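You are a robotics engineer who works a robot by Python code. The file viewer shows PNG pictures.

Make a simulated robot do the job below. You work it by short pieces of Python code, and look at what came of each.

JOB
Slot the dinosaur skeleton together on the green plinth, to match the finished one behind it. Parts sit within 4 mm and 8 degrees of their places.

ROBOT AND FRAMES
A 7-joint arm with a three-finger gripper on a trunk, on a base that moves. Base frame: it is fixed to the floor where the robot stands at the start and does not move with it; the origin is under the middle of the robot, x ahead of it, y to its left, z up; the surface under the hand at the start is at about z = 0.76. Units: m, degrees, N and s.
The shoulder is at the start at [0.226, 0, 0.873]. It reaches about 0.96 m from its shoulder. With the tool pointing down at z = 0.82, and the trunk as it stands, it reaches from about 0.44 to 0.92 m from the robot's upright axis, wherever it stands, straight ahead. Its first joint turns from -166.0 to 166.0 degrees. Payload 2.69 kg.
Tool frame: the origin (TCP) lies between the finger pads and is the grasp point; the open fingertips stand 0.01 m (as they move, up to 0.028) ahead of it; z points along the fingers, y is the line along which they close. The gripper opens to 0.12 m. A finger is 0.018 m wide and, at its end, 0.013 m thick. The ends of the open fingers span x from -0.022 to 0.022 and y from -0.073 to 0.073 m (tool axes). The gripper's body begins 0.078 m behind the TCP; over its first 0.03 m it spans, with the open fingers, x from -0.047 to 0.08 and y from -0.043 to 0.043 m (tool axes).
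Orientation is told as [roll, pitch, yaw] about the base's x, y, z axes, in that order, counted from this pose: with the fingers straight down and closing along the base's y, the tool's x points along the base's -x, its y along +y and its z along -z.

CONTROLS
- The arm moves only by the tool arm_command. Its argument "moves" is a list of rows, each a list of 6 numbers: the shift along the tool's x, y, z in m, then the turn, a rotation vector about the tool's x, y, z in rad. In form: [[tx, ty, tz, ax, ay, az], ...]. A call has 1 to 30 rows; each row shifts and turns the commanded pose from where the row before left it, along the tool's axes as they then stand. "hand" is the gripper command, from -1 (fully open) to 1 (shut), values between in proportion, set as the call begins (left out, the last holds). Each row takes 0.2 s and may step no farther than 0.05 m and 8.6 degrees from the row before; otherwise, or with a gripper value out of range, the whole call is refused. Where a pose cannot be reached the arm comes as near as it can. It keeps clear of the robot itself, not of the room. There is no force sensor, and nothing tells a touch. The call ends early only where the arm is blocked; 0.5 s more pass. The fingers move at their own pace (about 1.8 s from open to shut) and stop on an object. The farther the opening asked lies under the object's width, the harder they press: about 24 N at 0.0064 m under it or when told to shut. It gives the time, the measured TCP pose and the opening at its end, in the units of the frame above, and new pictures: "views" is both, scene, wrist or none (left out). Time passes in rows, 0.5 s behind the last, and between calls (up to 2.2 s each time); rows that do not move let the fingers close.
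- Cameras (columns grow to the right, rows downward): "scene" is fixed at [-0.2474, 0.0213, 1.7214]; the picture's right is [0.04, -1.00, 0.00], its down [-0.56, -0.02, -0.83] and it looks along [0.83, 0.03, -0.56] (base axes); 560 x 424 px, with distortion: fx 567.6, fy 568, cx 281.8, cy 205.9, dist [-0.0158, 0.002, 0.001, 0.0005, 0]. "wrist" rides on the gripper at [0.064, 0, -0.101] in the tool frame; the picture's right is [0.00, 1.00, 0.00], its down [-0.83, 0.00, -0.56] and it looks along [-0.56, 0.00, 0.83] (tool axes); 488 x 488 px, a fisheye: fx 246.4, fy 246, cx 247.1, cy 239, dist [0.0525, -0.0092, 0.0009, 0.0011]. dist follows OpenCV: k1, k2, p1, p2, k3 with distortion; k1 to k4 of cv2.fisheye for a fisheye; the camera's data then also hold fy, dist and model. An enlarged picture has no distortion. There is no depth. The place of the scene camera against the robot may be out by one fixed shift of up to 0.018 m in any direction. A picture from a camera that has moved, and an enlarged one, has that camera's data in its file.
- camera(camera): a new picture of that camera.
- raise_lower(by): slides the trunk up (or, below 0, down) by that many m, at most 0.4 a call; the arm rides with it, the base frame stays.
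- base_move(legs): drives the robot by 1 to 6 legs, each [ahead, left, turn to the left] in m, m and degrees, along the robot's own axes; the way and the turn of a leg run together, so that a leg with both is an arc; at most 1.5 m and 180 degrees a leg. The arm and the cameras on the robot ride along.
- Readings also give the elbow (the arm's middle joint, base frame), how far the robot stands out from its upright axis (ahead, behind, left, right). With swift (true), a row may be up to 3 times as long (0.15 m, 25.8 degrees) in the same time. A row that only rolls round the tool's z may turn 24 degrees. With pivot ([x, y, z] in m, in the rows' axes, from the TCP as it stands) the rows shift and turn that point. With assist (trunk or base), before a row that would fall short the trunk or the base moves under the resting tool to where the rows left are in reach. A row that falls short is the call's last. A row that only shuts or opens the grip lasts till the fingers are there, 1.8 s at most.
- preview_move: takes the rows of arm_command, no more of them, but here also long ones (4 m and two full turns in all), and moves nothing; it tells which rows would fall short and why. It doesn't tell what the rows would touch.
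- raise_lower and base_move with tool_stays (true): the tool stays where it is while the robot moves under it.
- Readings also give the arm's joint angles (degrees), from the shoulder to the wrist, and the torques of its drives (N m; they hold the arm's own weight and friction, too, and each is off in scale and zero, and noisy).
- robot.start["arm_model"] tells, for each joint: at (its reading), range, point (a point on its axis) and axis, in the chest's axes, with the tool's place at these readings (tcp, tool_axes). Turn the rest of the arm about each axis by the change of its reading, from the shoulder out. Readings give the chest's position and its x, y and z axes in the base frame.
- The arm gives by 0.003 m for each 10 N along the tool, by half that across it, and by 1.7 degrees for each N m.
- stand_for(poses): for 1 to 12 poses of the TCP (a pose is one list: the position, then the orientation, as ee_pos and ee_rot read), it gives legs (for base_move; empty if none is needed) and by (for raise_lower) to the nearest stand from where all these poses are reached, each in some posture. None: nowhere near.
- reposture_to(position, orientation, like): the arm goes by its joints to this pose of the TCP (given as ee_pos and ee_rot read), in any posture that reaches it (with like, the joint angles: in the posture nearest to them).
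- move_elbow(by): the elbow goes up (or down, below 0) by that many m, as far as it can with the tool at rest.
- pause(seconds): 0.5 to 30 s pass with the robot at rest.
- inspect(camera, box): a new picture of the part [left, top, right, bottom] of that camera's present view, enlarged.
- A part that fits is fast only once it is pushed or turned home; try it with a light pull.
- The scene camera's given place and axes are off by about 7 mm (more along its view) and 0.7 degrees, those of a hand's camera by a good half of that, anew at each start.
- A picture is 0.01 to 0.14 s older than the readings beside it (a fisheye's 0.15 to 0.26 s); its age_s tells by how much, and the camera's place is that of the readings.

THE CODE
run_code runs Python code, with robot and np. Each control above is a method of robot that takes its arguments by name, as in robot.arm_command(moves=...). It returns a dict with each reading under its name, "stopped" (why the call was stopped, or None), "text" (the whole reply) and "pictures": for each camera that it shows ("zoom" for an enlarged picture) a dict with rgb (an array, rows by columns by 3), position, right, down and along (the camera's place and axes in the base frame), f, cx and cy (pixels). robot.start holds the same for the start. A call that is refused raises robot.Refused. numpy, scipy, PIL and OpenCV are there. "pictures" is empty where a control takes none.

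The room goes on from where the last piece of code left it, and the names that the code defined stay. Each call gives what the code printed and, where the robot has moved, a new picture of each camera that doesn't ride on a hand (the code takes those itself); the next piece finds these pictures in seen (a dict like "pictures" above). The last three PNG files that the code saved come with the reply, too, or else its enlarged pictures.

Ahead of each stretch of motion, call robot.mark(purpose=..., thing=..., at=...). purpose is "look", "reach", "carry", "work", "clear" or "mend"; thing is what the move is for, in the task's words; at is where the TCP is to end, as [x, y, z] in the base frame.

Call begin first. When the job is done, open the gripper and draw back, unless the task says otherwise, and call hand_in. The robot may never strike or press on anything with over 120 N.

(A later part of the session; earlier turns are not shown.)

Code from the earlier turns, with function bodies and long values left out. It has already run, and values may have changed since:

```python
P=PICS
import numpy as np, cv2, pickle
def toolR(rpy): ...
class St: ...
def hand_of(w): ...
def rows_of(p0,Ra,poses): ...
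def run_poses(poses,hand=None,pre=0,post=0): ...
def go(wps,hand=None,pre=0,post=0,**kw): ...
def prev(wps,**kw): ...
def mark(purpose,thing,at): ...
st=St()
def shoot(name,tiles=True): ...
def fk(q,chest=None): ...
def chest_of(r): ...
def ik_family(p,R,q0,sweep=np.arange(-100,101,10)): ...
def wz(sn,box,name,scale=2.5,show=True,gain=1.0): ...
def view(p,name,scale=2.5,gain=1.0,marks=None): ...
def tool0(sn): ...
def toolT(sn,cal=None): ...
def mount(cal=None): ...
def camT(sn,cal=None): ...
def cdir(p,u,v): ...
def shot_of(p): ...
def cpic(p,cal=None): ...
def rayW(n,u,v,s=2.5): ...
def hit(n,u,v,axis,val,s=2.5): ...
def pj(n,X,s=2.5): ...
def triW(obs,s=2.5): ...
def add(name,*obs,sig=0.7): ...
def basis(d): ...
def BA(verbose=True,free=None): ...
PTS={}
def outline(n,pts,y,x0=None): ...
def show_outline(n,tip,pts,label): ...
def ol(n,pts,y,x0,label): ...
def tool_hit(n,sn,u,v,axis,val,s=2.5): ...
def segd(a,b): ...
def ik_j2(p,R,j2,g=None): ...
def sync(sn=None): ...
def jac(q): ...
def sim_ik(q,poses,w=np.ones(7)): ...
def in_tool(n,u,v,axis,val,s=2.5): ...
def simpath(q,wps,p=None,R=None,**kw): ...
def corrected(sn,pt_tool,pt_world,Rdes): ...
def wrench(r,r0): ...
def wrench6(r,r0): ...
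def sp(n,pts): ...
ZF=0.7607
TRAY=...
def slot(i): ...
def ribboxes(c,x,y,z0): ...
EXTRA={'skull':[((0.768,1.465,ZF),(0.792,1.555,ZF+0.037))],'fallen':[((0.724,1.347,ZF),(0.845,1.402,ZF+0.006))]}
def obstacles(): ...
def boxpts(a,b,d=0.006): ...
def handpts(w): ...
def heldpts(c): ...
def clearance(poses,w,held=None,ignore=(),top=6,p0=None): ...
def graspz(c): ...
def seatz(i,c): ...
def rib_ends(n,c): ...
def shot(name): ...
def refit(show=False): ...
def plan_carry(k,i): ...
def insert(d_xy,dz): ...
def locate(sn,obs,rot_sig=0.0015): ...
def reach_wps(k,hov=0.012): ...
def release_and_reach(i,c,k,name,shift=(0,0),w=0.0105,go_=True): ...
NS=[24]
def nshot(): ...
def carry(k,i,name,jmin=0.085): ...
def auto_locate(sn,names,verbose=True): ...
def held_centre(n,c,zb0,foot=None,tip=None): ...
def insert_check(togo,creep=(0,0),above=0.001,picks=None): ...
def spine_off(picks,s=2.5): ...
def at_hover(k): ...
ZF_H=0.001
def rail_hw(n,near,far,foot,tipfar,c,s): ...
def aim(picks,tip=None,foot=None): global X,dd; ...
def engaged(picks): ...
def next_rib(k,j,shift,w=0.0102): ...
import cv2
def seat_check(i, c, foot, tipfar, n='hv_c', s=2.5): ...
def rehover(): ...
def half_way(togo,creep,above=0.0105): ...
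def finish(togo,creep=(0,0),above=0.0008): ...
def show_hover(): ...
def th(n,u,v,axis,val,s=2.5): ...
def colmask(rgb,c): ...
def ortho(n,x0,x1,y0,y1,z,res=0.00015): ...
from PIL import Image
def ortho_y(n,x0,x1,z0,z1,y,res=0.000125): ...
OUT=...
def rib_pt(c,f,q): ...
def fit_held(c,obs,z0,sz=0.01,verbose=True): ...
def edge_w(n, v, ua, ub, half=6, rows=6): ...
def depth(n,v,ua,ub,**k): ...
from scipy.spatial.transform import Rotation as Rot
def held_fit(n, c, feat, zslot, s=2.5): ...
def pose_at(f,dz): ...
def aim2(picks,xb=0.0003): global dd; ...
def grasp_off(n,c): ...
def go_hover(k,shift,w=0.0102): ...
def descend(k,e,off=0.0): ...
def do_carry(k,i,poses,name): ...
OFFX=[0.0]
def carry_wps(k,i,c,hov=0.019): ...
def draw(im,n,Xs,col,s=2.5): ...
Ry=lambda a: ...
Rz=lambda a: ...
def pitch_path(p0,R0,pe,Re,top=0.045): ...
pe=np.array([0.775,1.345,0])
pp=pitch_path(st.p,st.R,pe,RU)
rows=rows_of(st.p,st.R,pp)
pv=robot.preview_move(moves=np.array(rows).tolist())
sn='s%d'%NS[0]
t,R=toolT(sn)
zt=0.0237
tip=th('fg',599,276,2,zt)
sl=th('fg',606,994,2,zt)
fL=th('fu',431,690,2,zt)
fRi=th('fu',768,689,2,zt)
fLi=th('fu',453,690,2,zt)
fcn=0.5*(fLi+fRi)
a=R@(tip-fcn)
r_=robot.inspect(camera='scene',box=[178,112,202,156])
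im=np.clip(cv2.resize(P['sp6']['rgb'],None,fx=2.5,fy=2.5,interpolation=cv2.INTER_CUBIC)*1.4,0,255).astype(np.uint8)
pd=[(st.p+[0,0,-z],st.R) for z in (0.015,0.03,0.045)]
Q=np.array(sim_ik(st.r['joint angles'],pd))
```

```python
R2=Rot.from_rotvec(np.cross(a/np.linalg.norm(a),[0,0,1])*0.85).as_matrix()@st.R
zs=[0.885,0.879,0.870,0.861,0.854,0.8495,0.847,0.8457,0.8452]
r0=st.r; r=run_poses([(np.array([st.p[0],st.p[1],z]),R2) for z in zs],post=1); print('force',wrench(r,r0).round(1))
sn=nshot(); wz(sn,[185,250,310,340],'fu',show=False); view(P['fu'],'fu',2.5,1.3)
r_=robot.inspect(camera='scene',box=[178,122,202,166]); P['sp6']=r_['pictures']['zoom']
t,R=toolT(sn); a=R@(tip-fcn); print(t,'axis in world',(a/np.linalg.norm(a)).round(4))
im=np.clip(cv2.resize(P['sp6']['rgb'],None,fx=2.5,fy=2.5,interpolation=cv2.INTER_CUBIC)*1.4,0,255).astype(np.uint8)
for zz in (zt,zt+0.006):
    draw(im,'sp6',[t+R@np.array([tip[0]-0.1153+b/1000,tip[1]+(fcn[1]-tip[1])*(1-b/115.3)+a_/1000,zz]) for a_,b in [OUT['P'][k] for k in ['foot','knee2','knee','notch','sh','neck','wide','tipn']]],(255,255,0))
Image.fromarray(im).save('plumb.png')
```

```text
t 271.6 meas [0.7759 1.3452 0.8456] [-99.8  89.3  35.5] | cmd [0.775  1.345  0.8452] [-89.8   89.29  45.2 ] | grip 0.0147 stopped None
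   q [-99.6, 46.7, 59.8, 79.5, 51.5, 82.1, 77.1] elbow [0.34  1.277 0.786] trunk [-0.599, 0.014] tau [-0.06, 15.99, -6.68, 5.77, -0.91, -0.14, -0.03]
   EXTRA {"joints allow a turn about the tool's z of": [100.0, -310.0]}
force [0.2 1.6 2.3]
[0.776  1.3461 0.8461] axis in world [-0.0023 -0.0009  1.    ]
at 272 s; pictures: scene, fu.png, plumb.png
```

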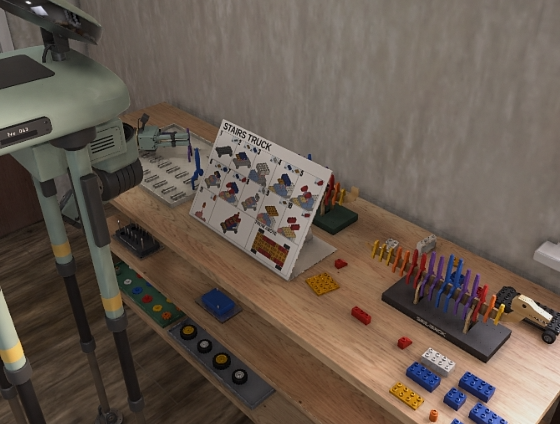

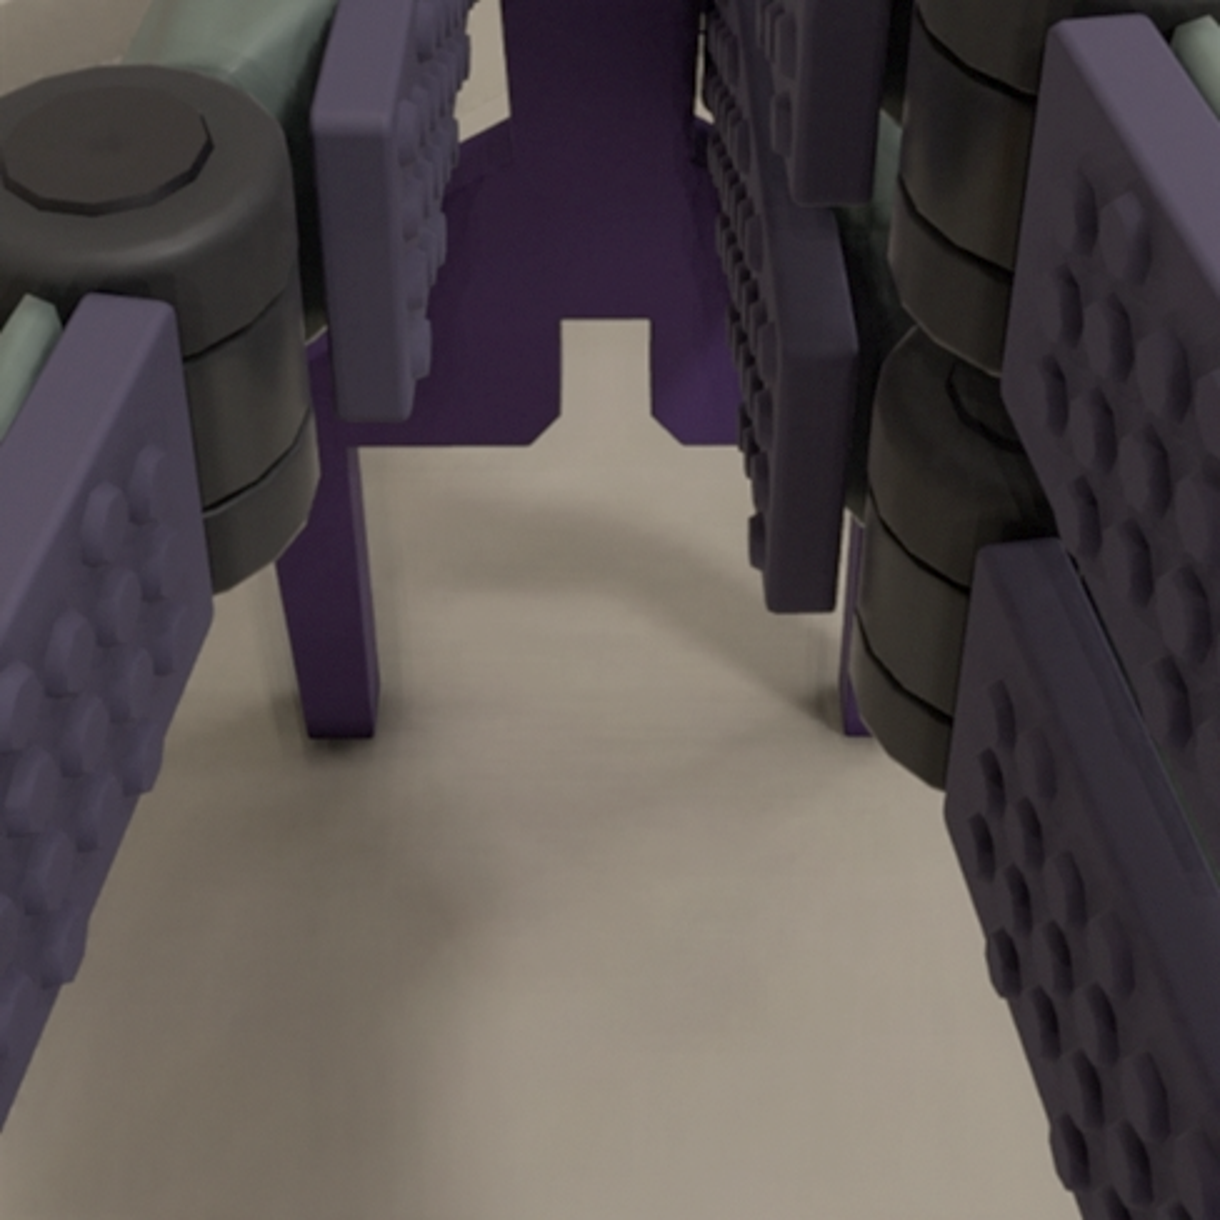

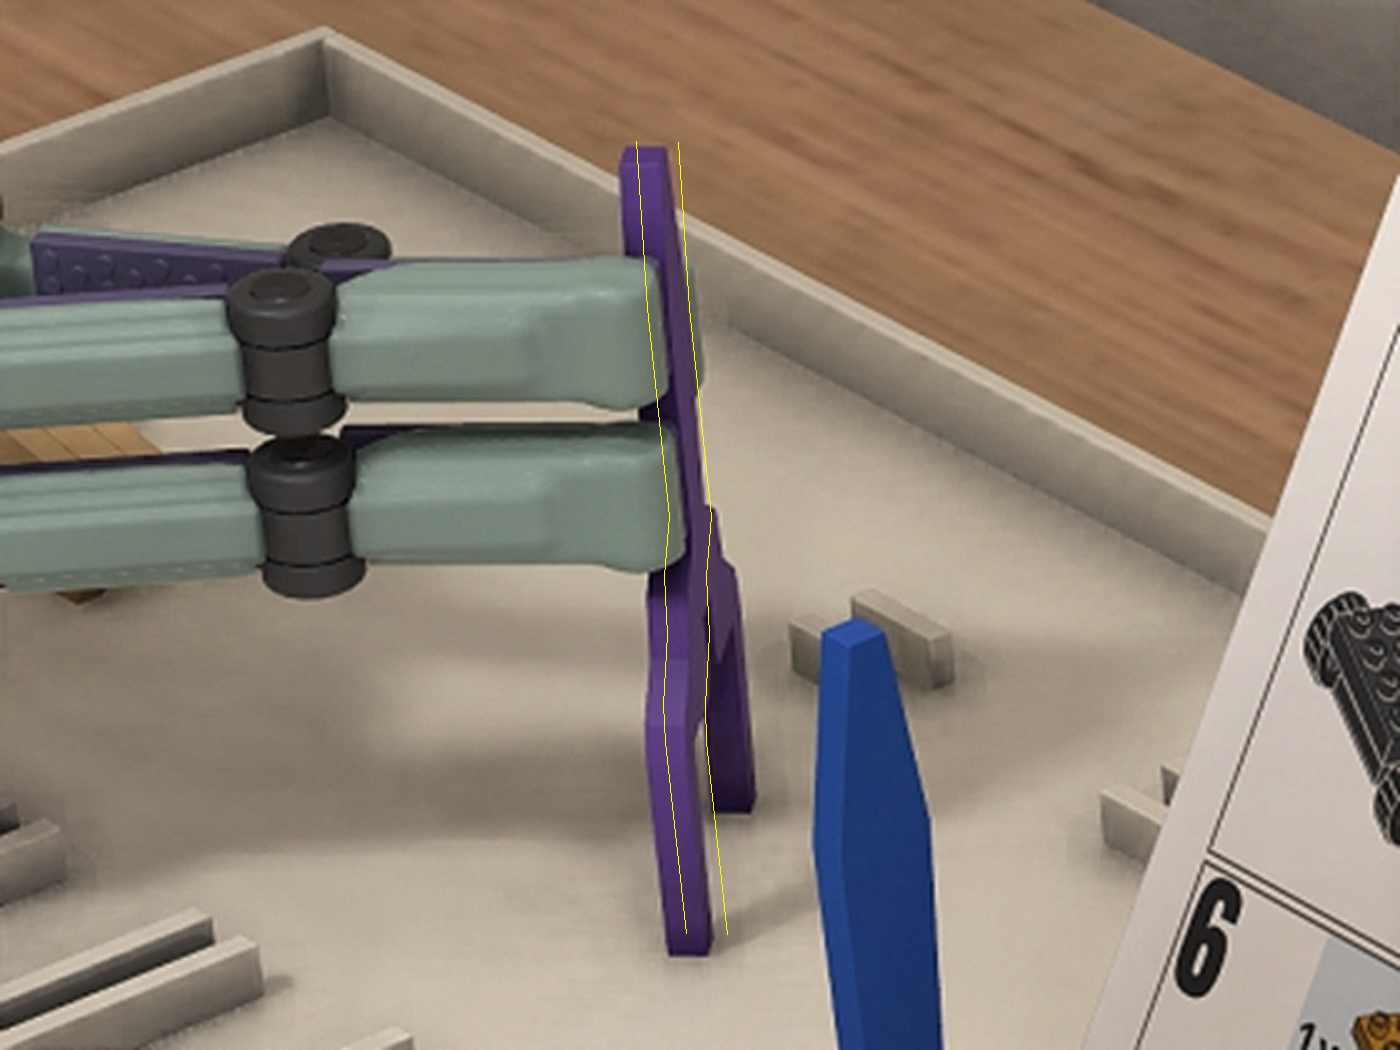

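```python
st.log[-1][2]['contact']=True
r=run_poses([],hand=hand_of(0.024),pre=2); st.log[-1][2]['contact']=True
sn=nshot(); wz(sn,[165,120,330,340],'fg',show=False); view(P['fg'],'fg',2.5,1.5)
r_=robot.inspect(camera='scene',box=[178,122,202,166]); P['sp7']=r_['pictures']['zoom']; view(P['sp7'],'sp7',2.5,1.4)
```

```text
t 272.4 meas [0.7761 1.3464 0.8444] [-100.1   89.3   35. ] | cmd [0.775  1.345  0.8452] [-89.8   89.29  45.2 ] | grip 0.024 stopped None
   q [-99.6, 46.6, 59.9, 79.4, 51.5, 82.1, 77.2] elbow [0.34  1.277 0.786] trunk [-0.599, 0.014] tau [-0.25, 16.97, -7.61, 6.31, -1.6, -0.42, 0.04]
   EXTRA {"joints allow a turn about the tool's z of": [100.0, -310.0]}
at 272 s; pictures: scene, fg.png, sp7.png
```

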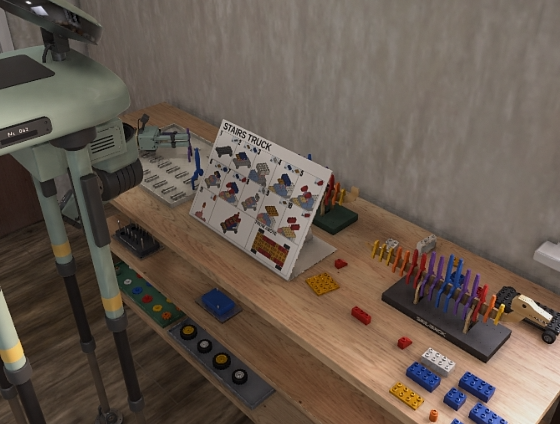

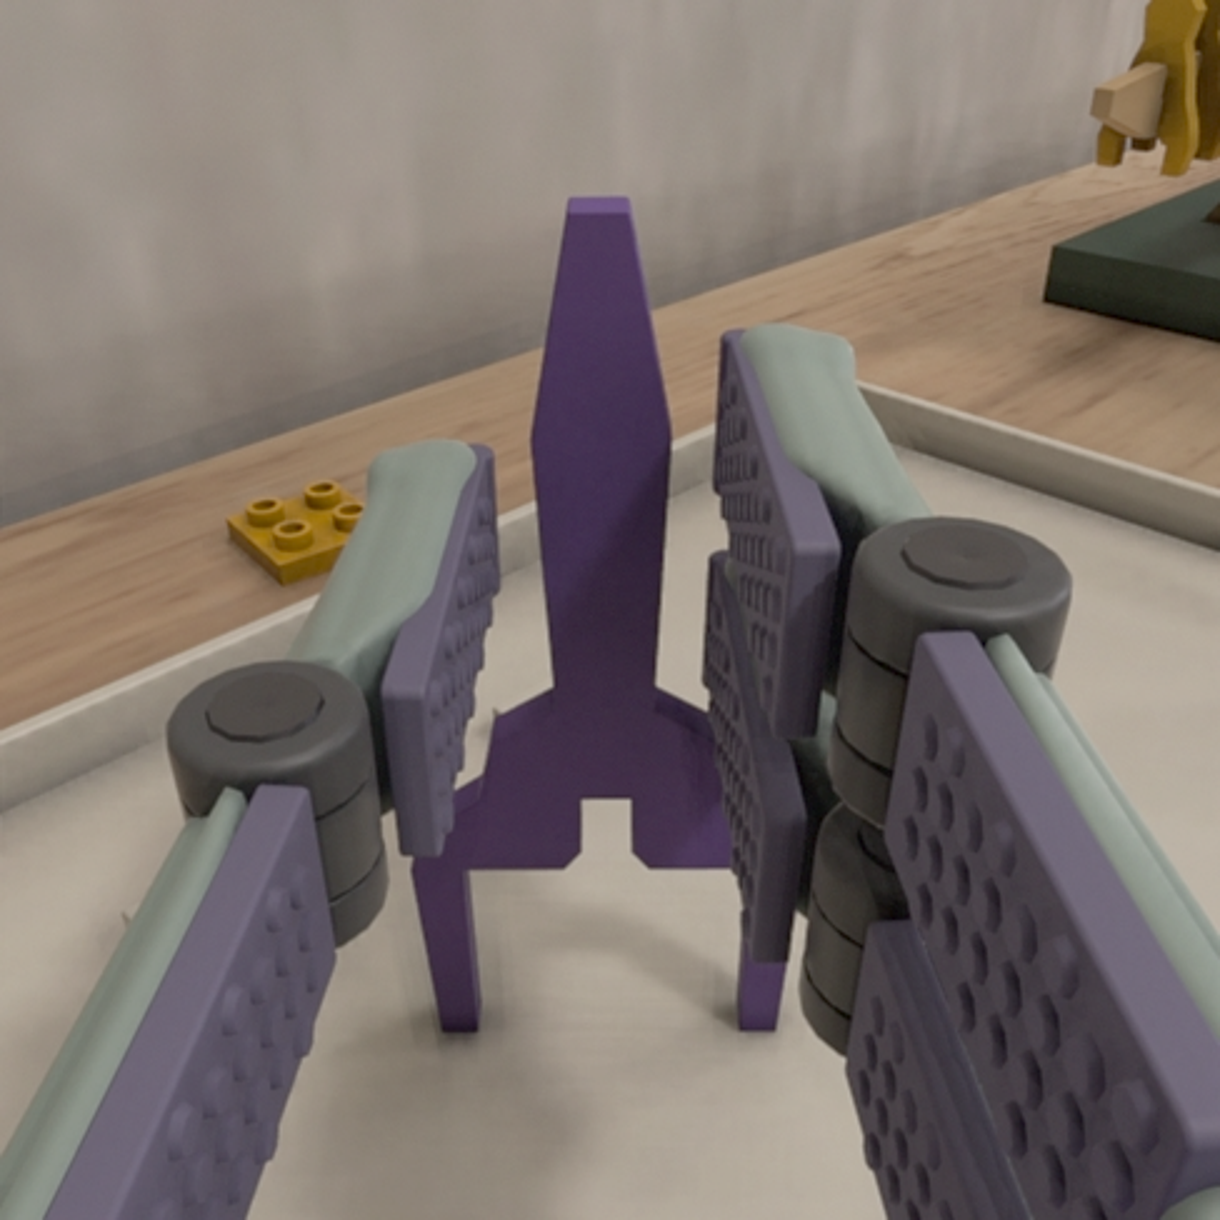

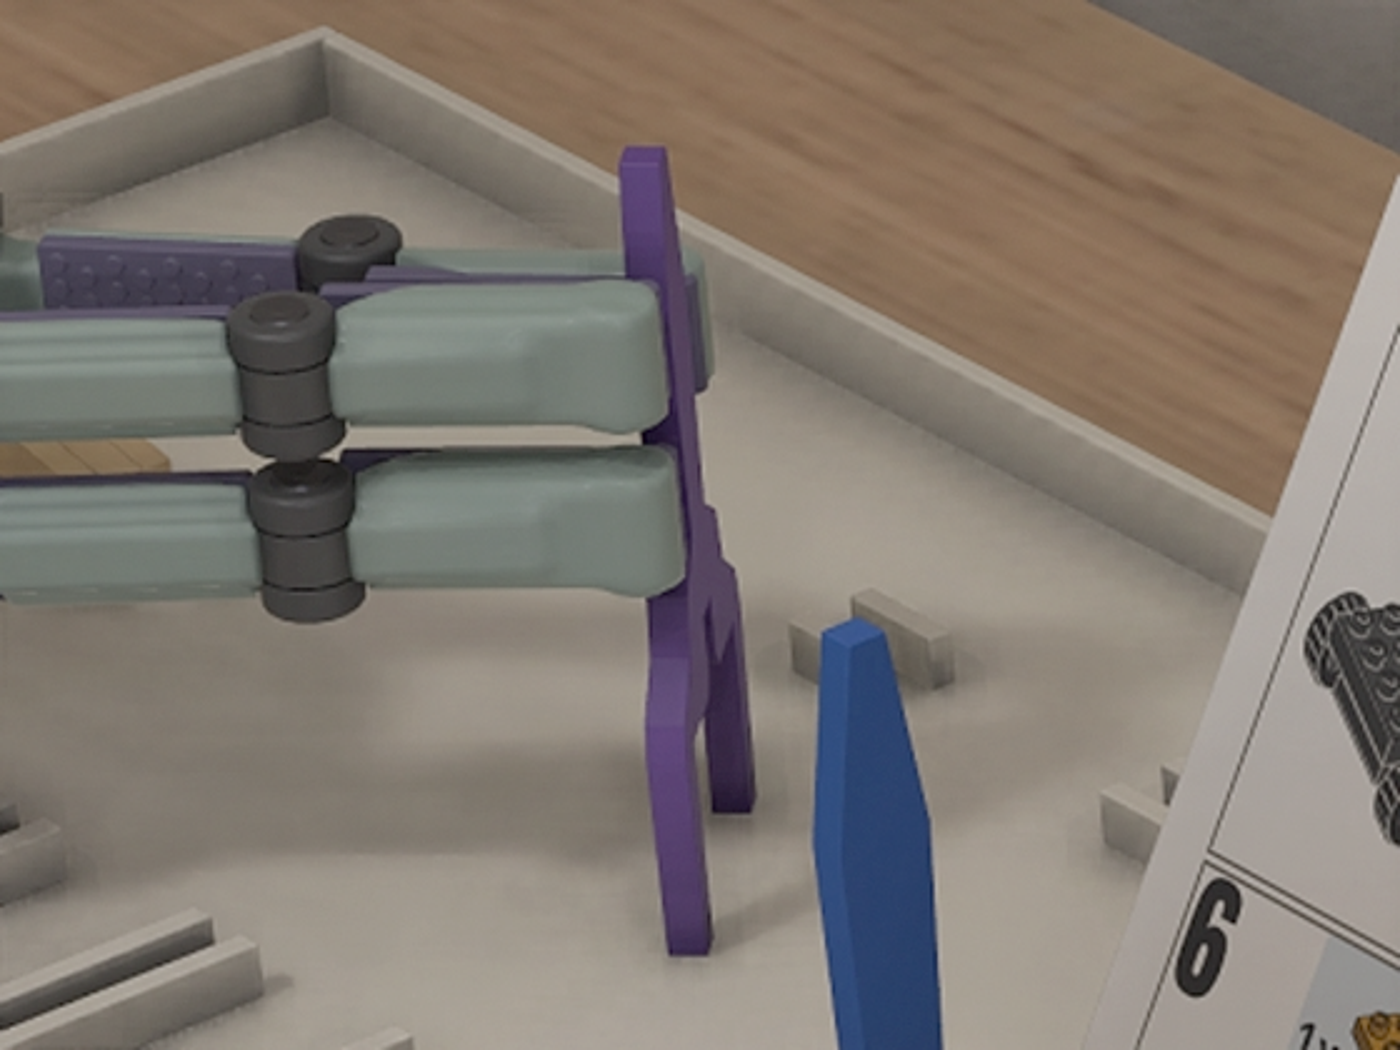

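```python
fa=hit('sp7',688,955,2,ZF); fb=hit('sp7',733,813,2,ZF); tp=hit('sp7',644,152,2,ZF+0.1153); print(fa,fb,tp,np.degrees(np.arctan2(*(fb-fa)[[1,0]])),np.linalg.norm(fb-fa))
u_=(fb-fa)/np.linalg.norm(fb-fa); cen=fa+u_*0.0243; print('centre',cen)
t,R=toolT('s%d'%NS[0]); print('by hand',t+R@np.array([0,0,0.025]))
SC=np.array([0.7935,1.3280,ZF]); RG=toolR([0,0,225]); zt_=st.R[:,2]
ribpts=np.array([SC+np.array([0.7071,0.7071,0])*a_*s_/1000+[0,0,b/1000]+zt_*d_ for a_,b in OUT['P'].values() for s_ in (-1,0,1) for d_ in (-0.003,0.003)])
tip0=st.p+0.028*zt_; rv_=Rot.from_matrix(st.R.T@RG).as_rotvec(); print(np.degrees(np.linalg.norm(rv_)))
n=20; wts=np.ones(n); wts[0]=0.35; wts[1]=0.75; wts[-1]=0.15; wts[-2]=0.45; wts[-3]=0.8; fs=np.cumsum(wts)/wts.sum()
pp=[(st.p-0.003*zt_+[0,0,0.0005],st.R),(st.p-0.012*zt_+[0,0,0.002],st.R),(st.p-0.025*zt_+[0,0,0.008],st.R)]
end=SC+[0,0,0.1153+0.016]
from scipy.interpolate import PchipInterpolator as Pc
back=Pc([0,0.15,0.5,0.85,1],[0.030,0.036,0.026,0.004,0]); hgt=Pc([0,0.2,0.5,0.8,1],[0.861,0.890,0.912,0.908,end[2]])
for f in fs:
    Rk=st.R@Rot.from_rotvec(rv_*f).as_matrix(); tipk=np.array([*(SC[:2]-float(back(f))*zt_[:2]),float(hgt(f))]); pp.append((tipk-0.028*Rk[:,2],Rk))
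hp=np.array(handpts(0.024)); from scipy.spatial import cKDTree as KD; kd=KD(ribpts)
print('clear to rib',[int(1000*kd.query(p+hp@Rk.T)[0].min()) for p,Rk in pp])
cl=clearance(pp,0.024)
Q=np.array(sim_ik(st.r['joint angles'],pp)); print(Q[-1].round(0),np.abs(np.diff(Q,axis=0)).max(0).round(0),np.round(fk(Q[-1])[2],3)[3:]); print('min elbow/forearm z',min(fk(q)[2][4][2] for q in Q))
print(robot.preview_move(moves=np.array(rows_of(st.p,st.R,pp)).tolist())['text'])
```

```text
[0.7756 1.3118 0.7607] [0.8061 1.3423 0.7607] [0.7936 1.33   0.876 ] 44.937353261997664 0.043127374867782425
centre [0.7928 1.329  0.7607]
by hand [0.7938 1.329  0.8449]
120.41213297662316
clear to rib [5, 7, 19, 28, 30, 32, 33, 34, 35, 36, 38, 39, 38, 37, 36, 35, 33, 31, 29, 25, 21, 19, 18]
clear(mm,row/23): hand-traywall 24@0, hand-skull 36@2
[-83. 106.  87.  88.  74.  94. -52.] [ 4.  5.  3.  5.  4.  4. 10.] [[0.433 1.341 1.122]
 [0.551 1.36  1.139]
 [0.793 1.328 1.155]
 [0.793 1.328 1.085]]
min elbow/forearm z 0.7888249387746302
every row is in reach
at 272 s; pictures: scene
```

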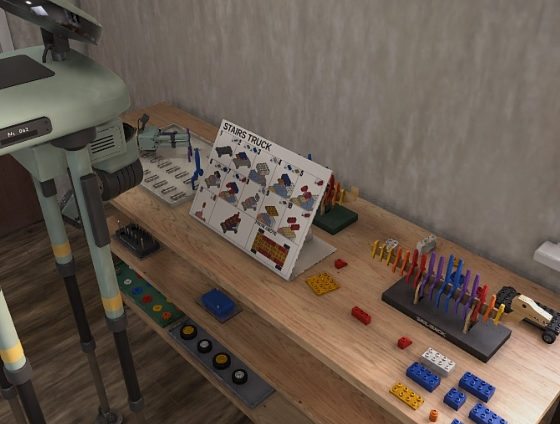

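```python
PTS['up']=np.array([SC[0],SC[1],ZF+0.1153]); TRAY['up']='P'
mark('mend','fallen purple rib',(SC[0],SC[1],graspz('P')))
r=run_poses(pp,post=1)
sn=nshot(); wz(sn,[180,110,315,245],'th',show=False); view(P['th'],'th',2.5,1.3); print(toolT(sn)[0]-st.p)
```

```text
t 277.4 meas [0.7939 1.3268 0.9208] [   0.2   -0.1 -135. ] | cmd [0.7935 1.328  0.92  ] [   0.    0. -135.] | grip 0.024 stopped None
   q [-82.7, 106.4, 87.3, 87.4, 73.5, 93.2, -52.1] elbow [0.433 1.336 1.123] trunk [-0.599, 0.014] tau [-0.8, 18.01, -10.78, -2.93, 0.2, 0.02, -0.01]
   EXTRA {"joints allow a turn about the tool's z of": [220.0, -100.0]}
[ 0.0011 -0.0007 -0.0002]
at 277 s; pictures: scene, th.png
```

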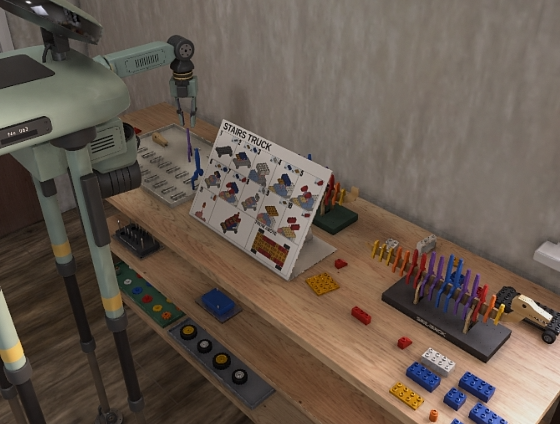

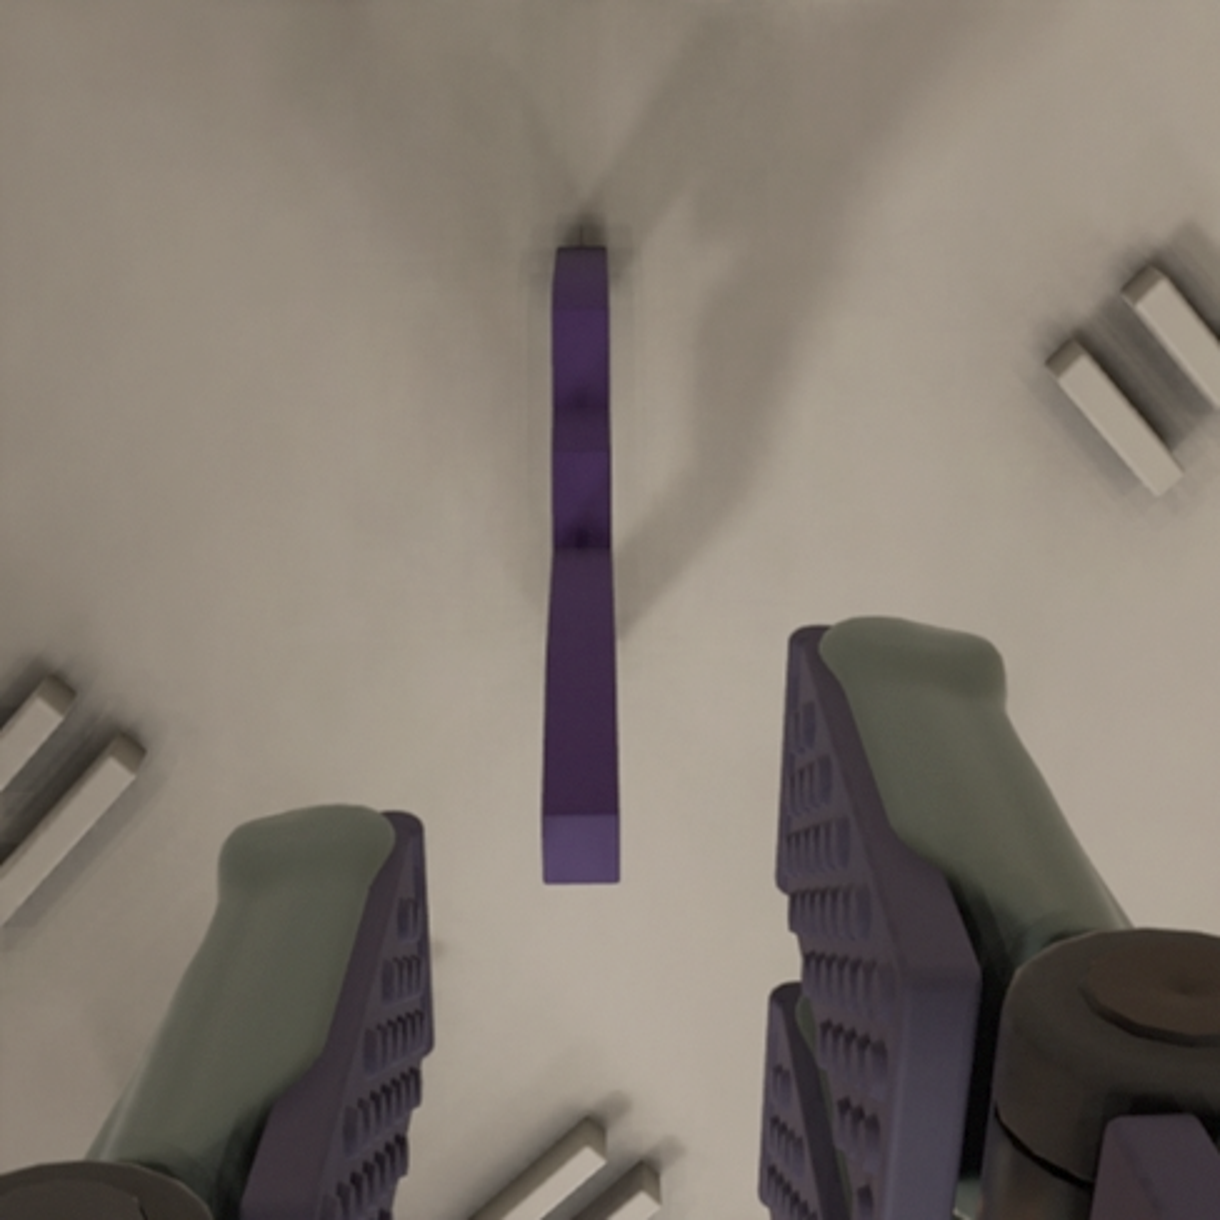

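```python
t,R=toolT('s%d'%NS[0]); Xs,_=held_fit('th','P',{'foot':(582,247),'notch':(581,405),'neck':(582,549),'tipn':(581,815),'tipf':(581,884)},t[2]-ZF-ZF_H-0.0436)
etip=th('th',581,850,2,t[2]-ZF-0.1153); print('tip',etip*1000); err=R.T@(t-st.p); print('hover err in tool',err*1000)
d=np.array([etip[0]+0.002+0.4*err[0],etip[1]+0.4*err[1],0]); p=st.p+st.R@d; p[2]=graspz('P')
r=go([((p[0],p[1],st.p[2]-0.008),None,0.005),(p,None)],hand=hand_of(0.019),acc=0.012,vend=[0.001,0.003,0.008,0.016])
sn=nshot(); wz(sn,[180,120,320,270],'gr',show=False); view(P['gr'],'gr',2.5,1.3); refit(True); st.zb=0.5*(toolT(sn)[0][2]+st.p[2])-ZF-ZF_H; print(st.zb)
```

```text
held: x -0.56 y -2.40 turn 0.44 [ 0.14 -0.01 -0.25  0.3  -0.17]
tip [-1.0254 -1.5534 43.832 ]
hover err in tool [0.2331 1.2755 0.1719]
t 278.8 meas [0.7952 1.3301 0.8702] [   0.1   -0.1 -135. ] | cmd [0.7935 1.3295 0.8712] [   0.    0. -135.] | grip 0.0187 stopped None
   q [-83.0, 103.0, 90.8, 89.5, 76.8, 89.3, -52.8] elbow [0.432 1.348 1.102] trunk [-0.599, 0.014] tau [-0.13, 17.34, -10.87, -3.24, 0.06, -0.16, 0.03]
   EXTRA {"joints allow a turn about the tool's z of": [220.0, -120.0]}
refit [ 0.1   0.01 -0.03] [-0.    0.01 -0.01] last res [ 1.92  0.75 -0.65 -0.17  0.    0.16]
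0.10914983299600434
at 279 s; pictures: scene, gr.png
```

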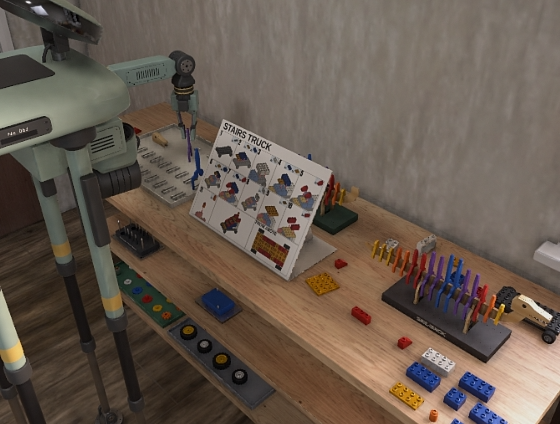

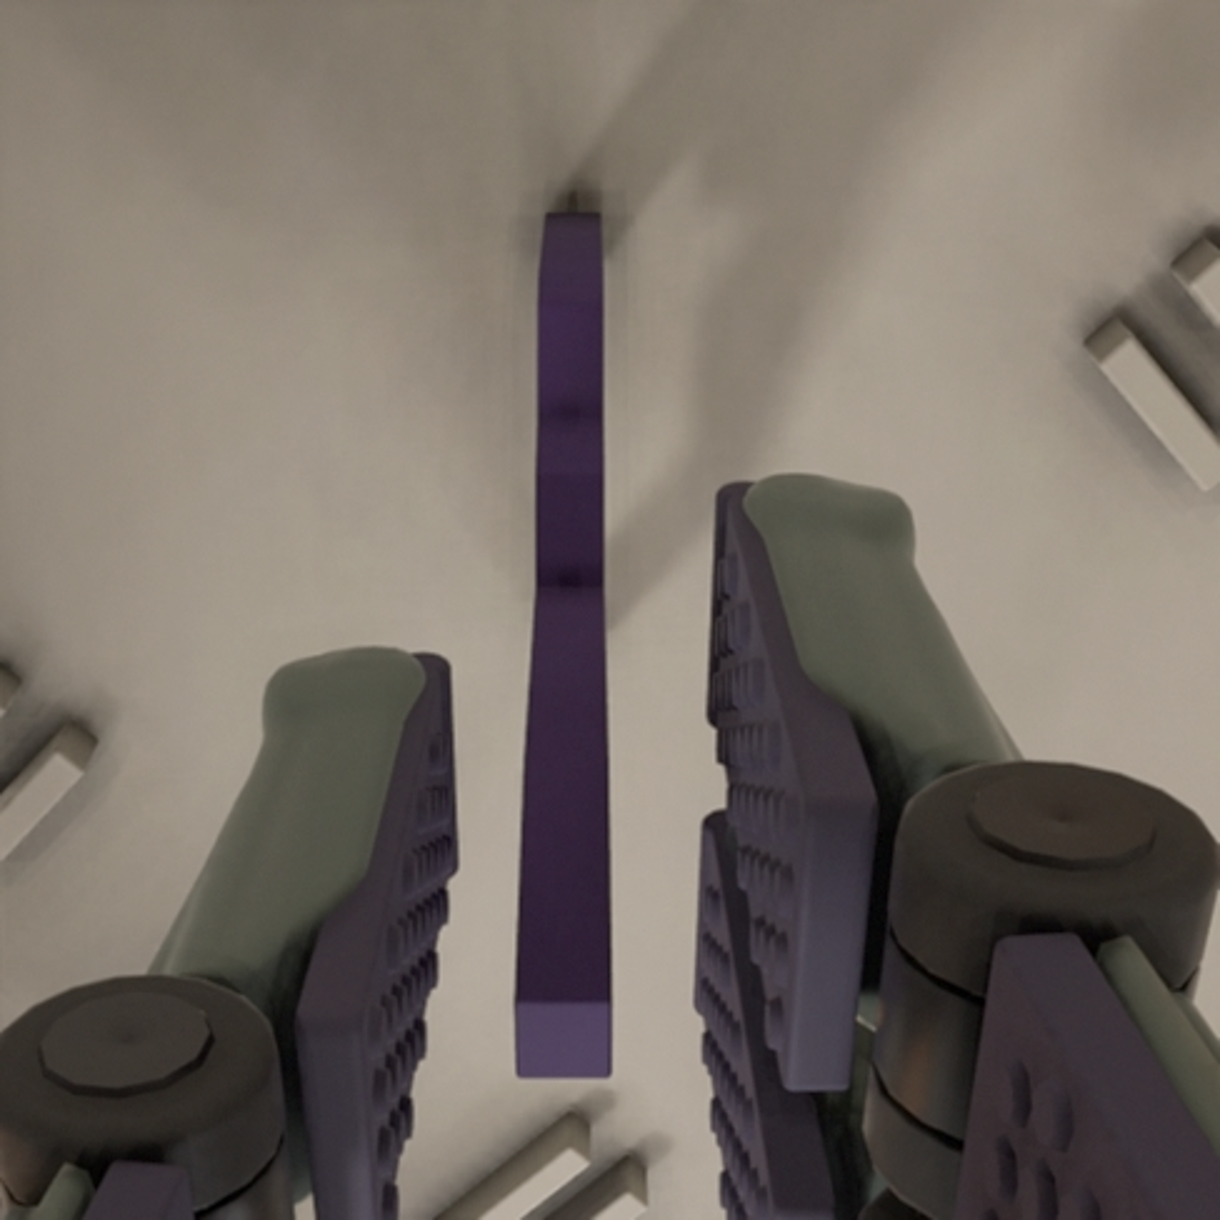

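```python
print(held_fit('gr','P',{'foot':(573,213),'notch':(570,414),'neck':(570,585),'tipn':(563,1002),'tipf':(563,1078)},st.zb-0.0436))
OFFX[0]=-0.0015
if carry('up',5,'purple rib'): show_hover()
```

```text
held: x -0.77 y -1.05 turn -0.04 [ 0.07 -0.01 -0.1   0.26 -0.21]
(array([-0.0008, -0.001 ,  0.0655]), np.float64(-0.0007159901036001629))
clear(mm,row/27): part-spine 0@23, hand-rib4 3@28, part-rib4 16@29, hand-rib7 22@29, hand-rib3 25@29, part-legs 27@29
n 24 end q [-23. 112.  92.  83.  68.  91. -62.] j2 range 104.0 122.0 j6 max 108.0 card min 0.14 at 23
t 279.6 meas [0.7953 1.3301 0.8701] [   0.1   -0.1 -135. ] | cmd [0.7936 1.3295 0.8712] [  -0.     -0.01 -135.01] | grip 0.0058 stopped None
   q [-83.0, 103.0, 90.8, 89.4, 76.8, 89.3, -52.8] elbow [0.432 1.348 1.102] trunk [-0.599, 0.014] tau [-0.22, 17.83, -10.81, -2.67, 0.08, -0.01, 0.0]
   EXTRA {"joints allow a turn about the tool's z of": [220.0, -120.0]}
t 285.3 meas [0.8709 0.7935 0.9373] [   0.2    0.3 -179.9] | cmd [0.8719 0.7925 0.9379] [   0.      0.   -179.83] | grip 0.0058 stopped None
   q [-23.4, 109.3, 89.0, 83.5, 71.2, 92.7, -62.6] elbow [0.674 1.097 1.139] trunk [-0.599, 0.014] tau [-0.83, 18.95, -10.65, -3.69, 0.2, -0.06, -0.03]
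   EXTRA {"joints allow a turn about the tool's z of": [230.0, -110.0]}
s90 n [15 30  0 38] d [ 1.   -0.76 -1.13] [-0.04 -0.06  0.01] rms 0.32 -> [0.873  0.7937 0.9361] [   0.27    0.37 -179.8 ]
err [ 1.087   1.1757 -1.8003]
at 285 s; pictures: scene, hv_w.png, hv_c.png
```

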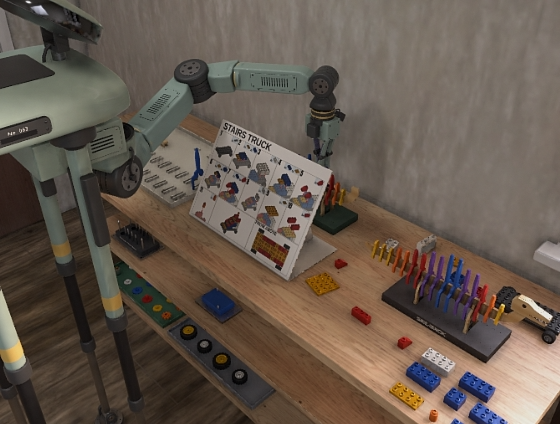

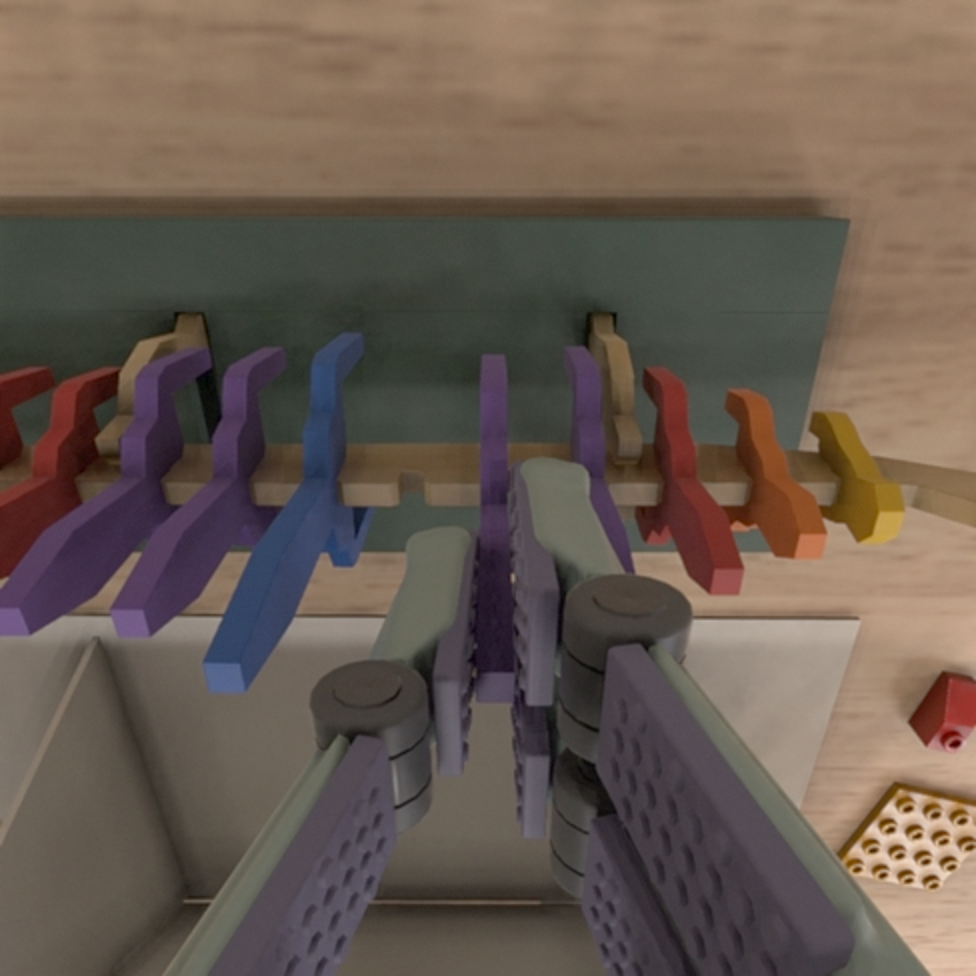

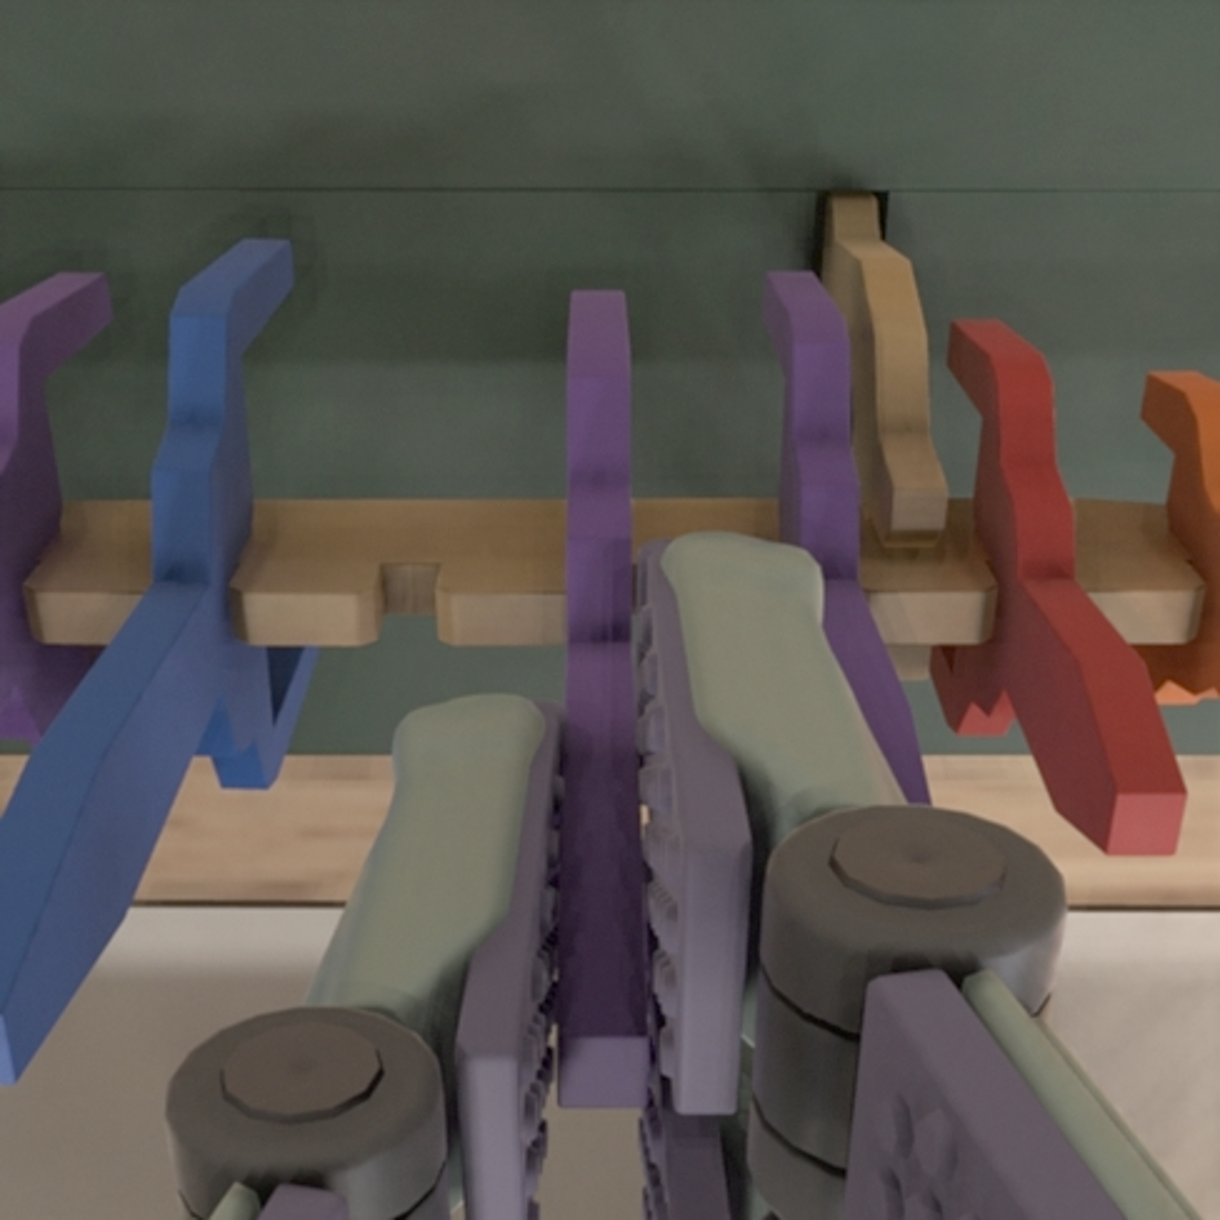

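```python
X,al=held_fit('hv_c','P',{'foot':(598,291),'notch':(599,482),'neck':(599,643),'tipn':(603,1038),'tipf':(603,1108)},st.zb-0.0436)
togo=aim2([('hv_c',6,((381,563),(440,563)))])
seat_check(3,'R',(975,320),(1143,855)); seat_check(7,'B',(351,334),(228,694),'hv_w',2); seat_check(4,'P',(790,272),(790,272))
```

```text
held: x -1.82 y -0.45 turn -0.47 [ 0.08  0.03 -0.17  0.3  -0.23]
slot 6 d [-0.32 -0.1 ] w 6.4
to go [ -1.8   -1.41 -18.54] hover err [ 1.09  1.18 -1.8 ]
rib 3 foot [0.4 0.4] tip [1.  0.2] (if seated)
rib 7 foot [-0.5 -0.3] tip [-0.5 -0.2] (if seated)
rib 4 foot [0. 0.] tip [48.9 11.8] (if seated)
at 285 s; pictures: none, as the robot has not moved
```

```python
insert_check(togo,creep=(-0.0004,-0.0002),above=-0.0003)
view(P['in_c'],'in_c',2.5,1.5)
```

```text
t 287.1 meas [0.8713 0.7913 0.919 ] [   0.2    0.3 -179.8] | cmd [0.8705 0.7913 0.9191] [   0.      0.   -179.83] | grip 0.0058 stopped None
   q [-23.5, 108.1, 90.1, 84.8, 72.2, 91.1, -63.2] elbow [0.677 1.099 1.132] trunk [-0.599, 0.014] tau [-0.16, 17.88, -10.55, -2.99, 0.13, -0.06, 0.05]
   EXTRA {"joints allow a turn about the tool's z of": [230.0, -110.0]}
force [1.  1.  1.8]
s91 n [11 32  0 43] d [-0.76 -0.11 -0.82] [-0.03 -0.   -0.05] rms 0.35 -> [0.8713 0.7922 0.918 ] [   0.23    0.31 -179.72]
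rib against the slot as it stood (mm) [ 0.09 -0.04  0.4 ] cmd err [ 0.84  0.89 -1.1 ]
at 287 s; pictures: scene, in_c.png
```

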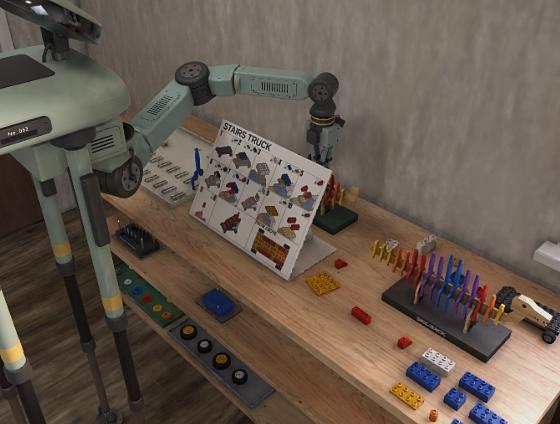

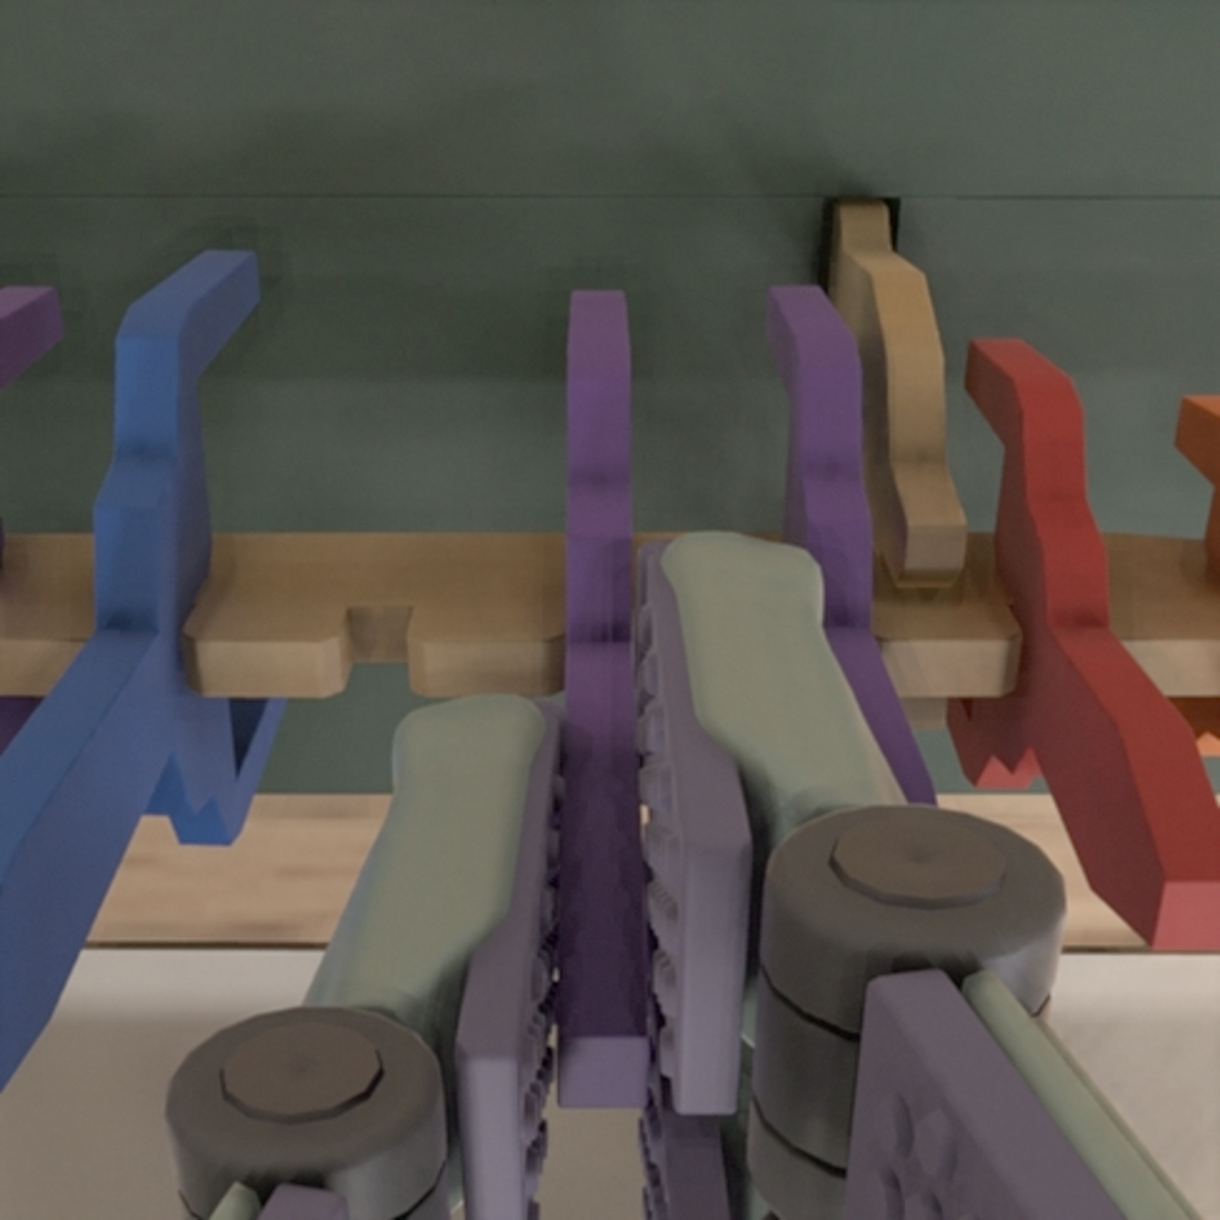

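```python
engaged([('in_c',6,((347,606),(413,606)))])
print(reach_wps('b0'))
e=go_hover('b0',(0,0.0013))
```

```text
slot 6 d [-0.19 -0.34] w 6.6
rib - spine now [-0.34  0.2   0.4 ]
[((np.float64(0.8704991239829153), np.float64(0.7912875911681018), np.float64(1.0012999999999999)), None, 0.022), ((0.86, 1.15, np.float64(1.0012999999999999)), array([[ 1.    ,  0.0079,  0.    ],
       [ 0.0079, -1.    ,  0.    ],
       [ 0.    ,  0.    , -1.    ]]), 0.09), ((np.float64(0.7022789631194643), np.float64(1.1559860536480062), np.float64(0.9893)), array([[ 1.    ,  0.0079,  0.    ],
       [ 0.0079, -1.    ,  0.    ],
       [ 0.    ,  0.    , -1.    ]]), 0.025), (array([0.7023, 1.156 , 0.9382]), None)]
clear(mm,row/17): hand-rib4 1@0, hand-b0 12@19, hand-rib7 14@0, hand-rib3 23@0, hand-spine 29@0
t 288.1 meas [0.8709 0.7923 0.9195] [   0.1    0.1 -179.7] | cmd [0.8705 0.7926 0.9191] [   0.      0.   -179.83] | grip 0.0099 stopped None
   q [-23.6, 108.2, 90.1, 84.7, 72.0, 91.4, -63.1] elbow [0.677 1.099 1.132] trunk [-0.599, 0.014] tau [-0.47, 18.48, -10.97, -3.15, 0.04, -0.04, 0.06]
   EXTRA {"joints allow a turn about the tool's z of": [230.0, -110.0]}
t 291.8 meas [0.7045 1.1567 0.9374] [   0.1    0.1 -179.7] | cmd [0.7023 1.156  0.9382] [   0.      0.   -179.55] | grip 0.0099 stopped None
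   q [-88.0, 103.9, 73.1, 120.7, 69.4, 96.7, -37.8] elbow [0.402 1.35  1.116] trunk [-0.599, 0.014] tau [-0.19, 12.6, -10.13, -3.78, 0.12, -0.06, -0.03]
   EXTRA {"joints allow a turn about the tool's z of": [210.0, -60.0]}
refit [ 0.07  0.03 -0.04] [0.01 0.   0.01] last res [ 2.7   0.82 -0.36 -0.12 -0.09 -0.1 ]
rib tip world [0.7033 1.1561 0.8982] foot hw [23.7  0.3] px [609. 235. 609. 922.]
  in tool [-1.8   0.62 39.6 ]
at 292 s; pictures: scene, th.png
```

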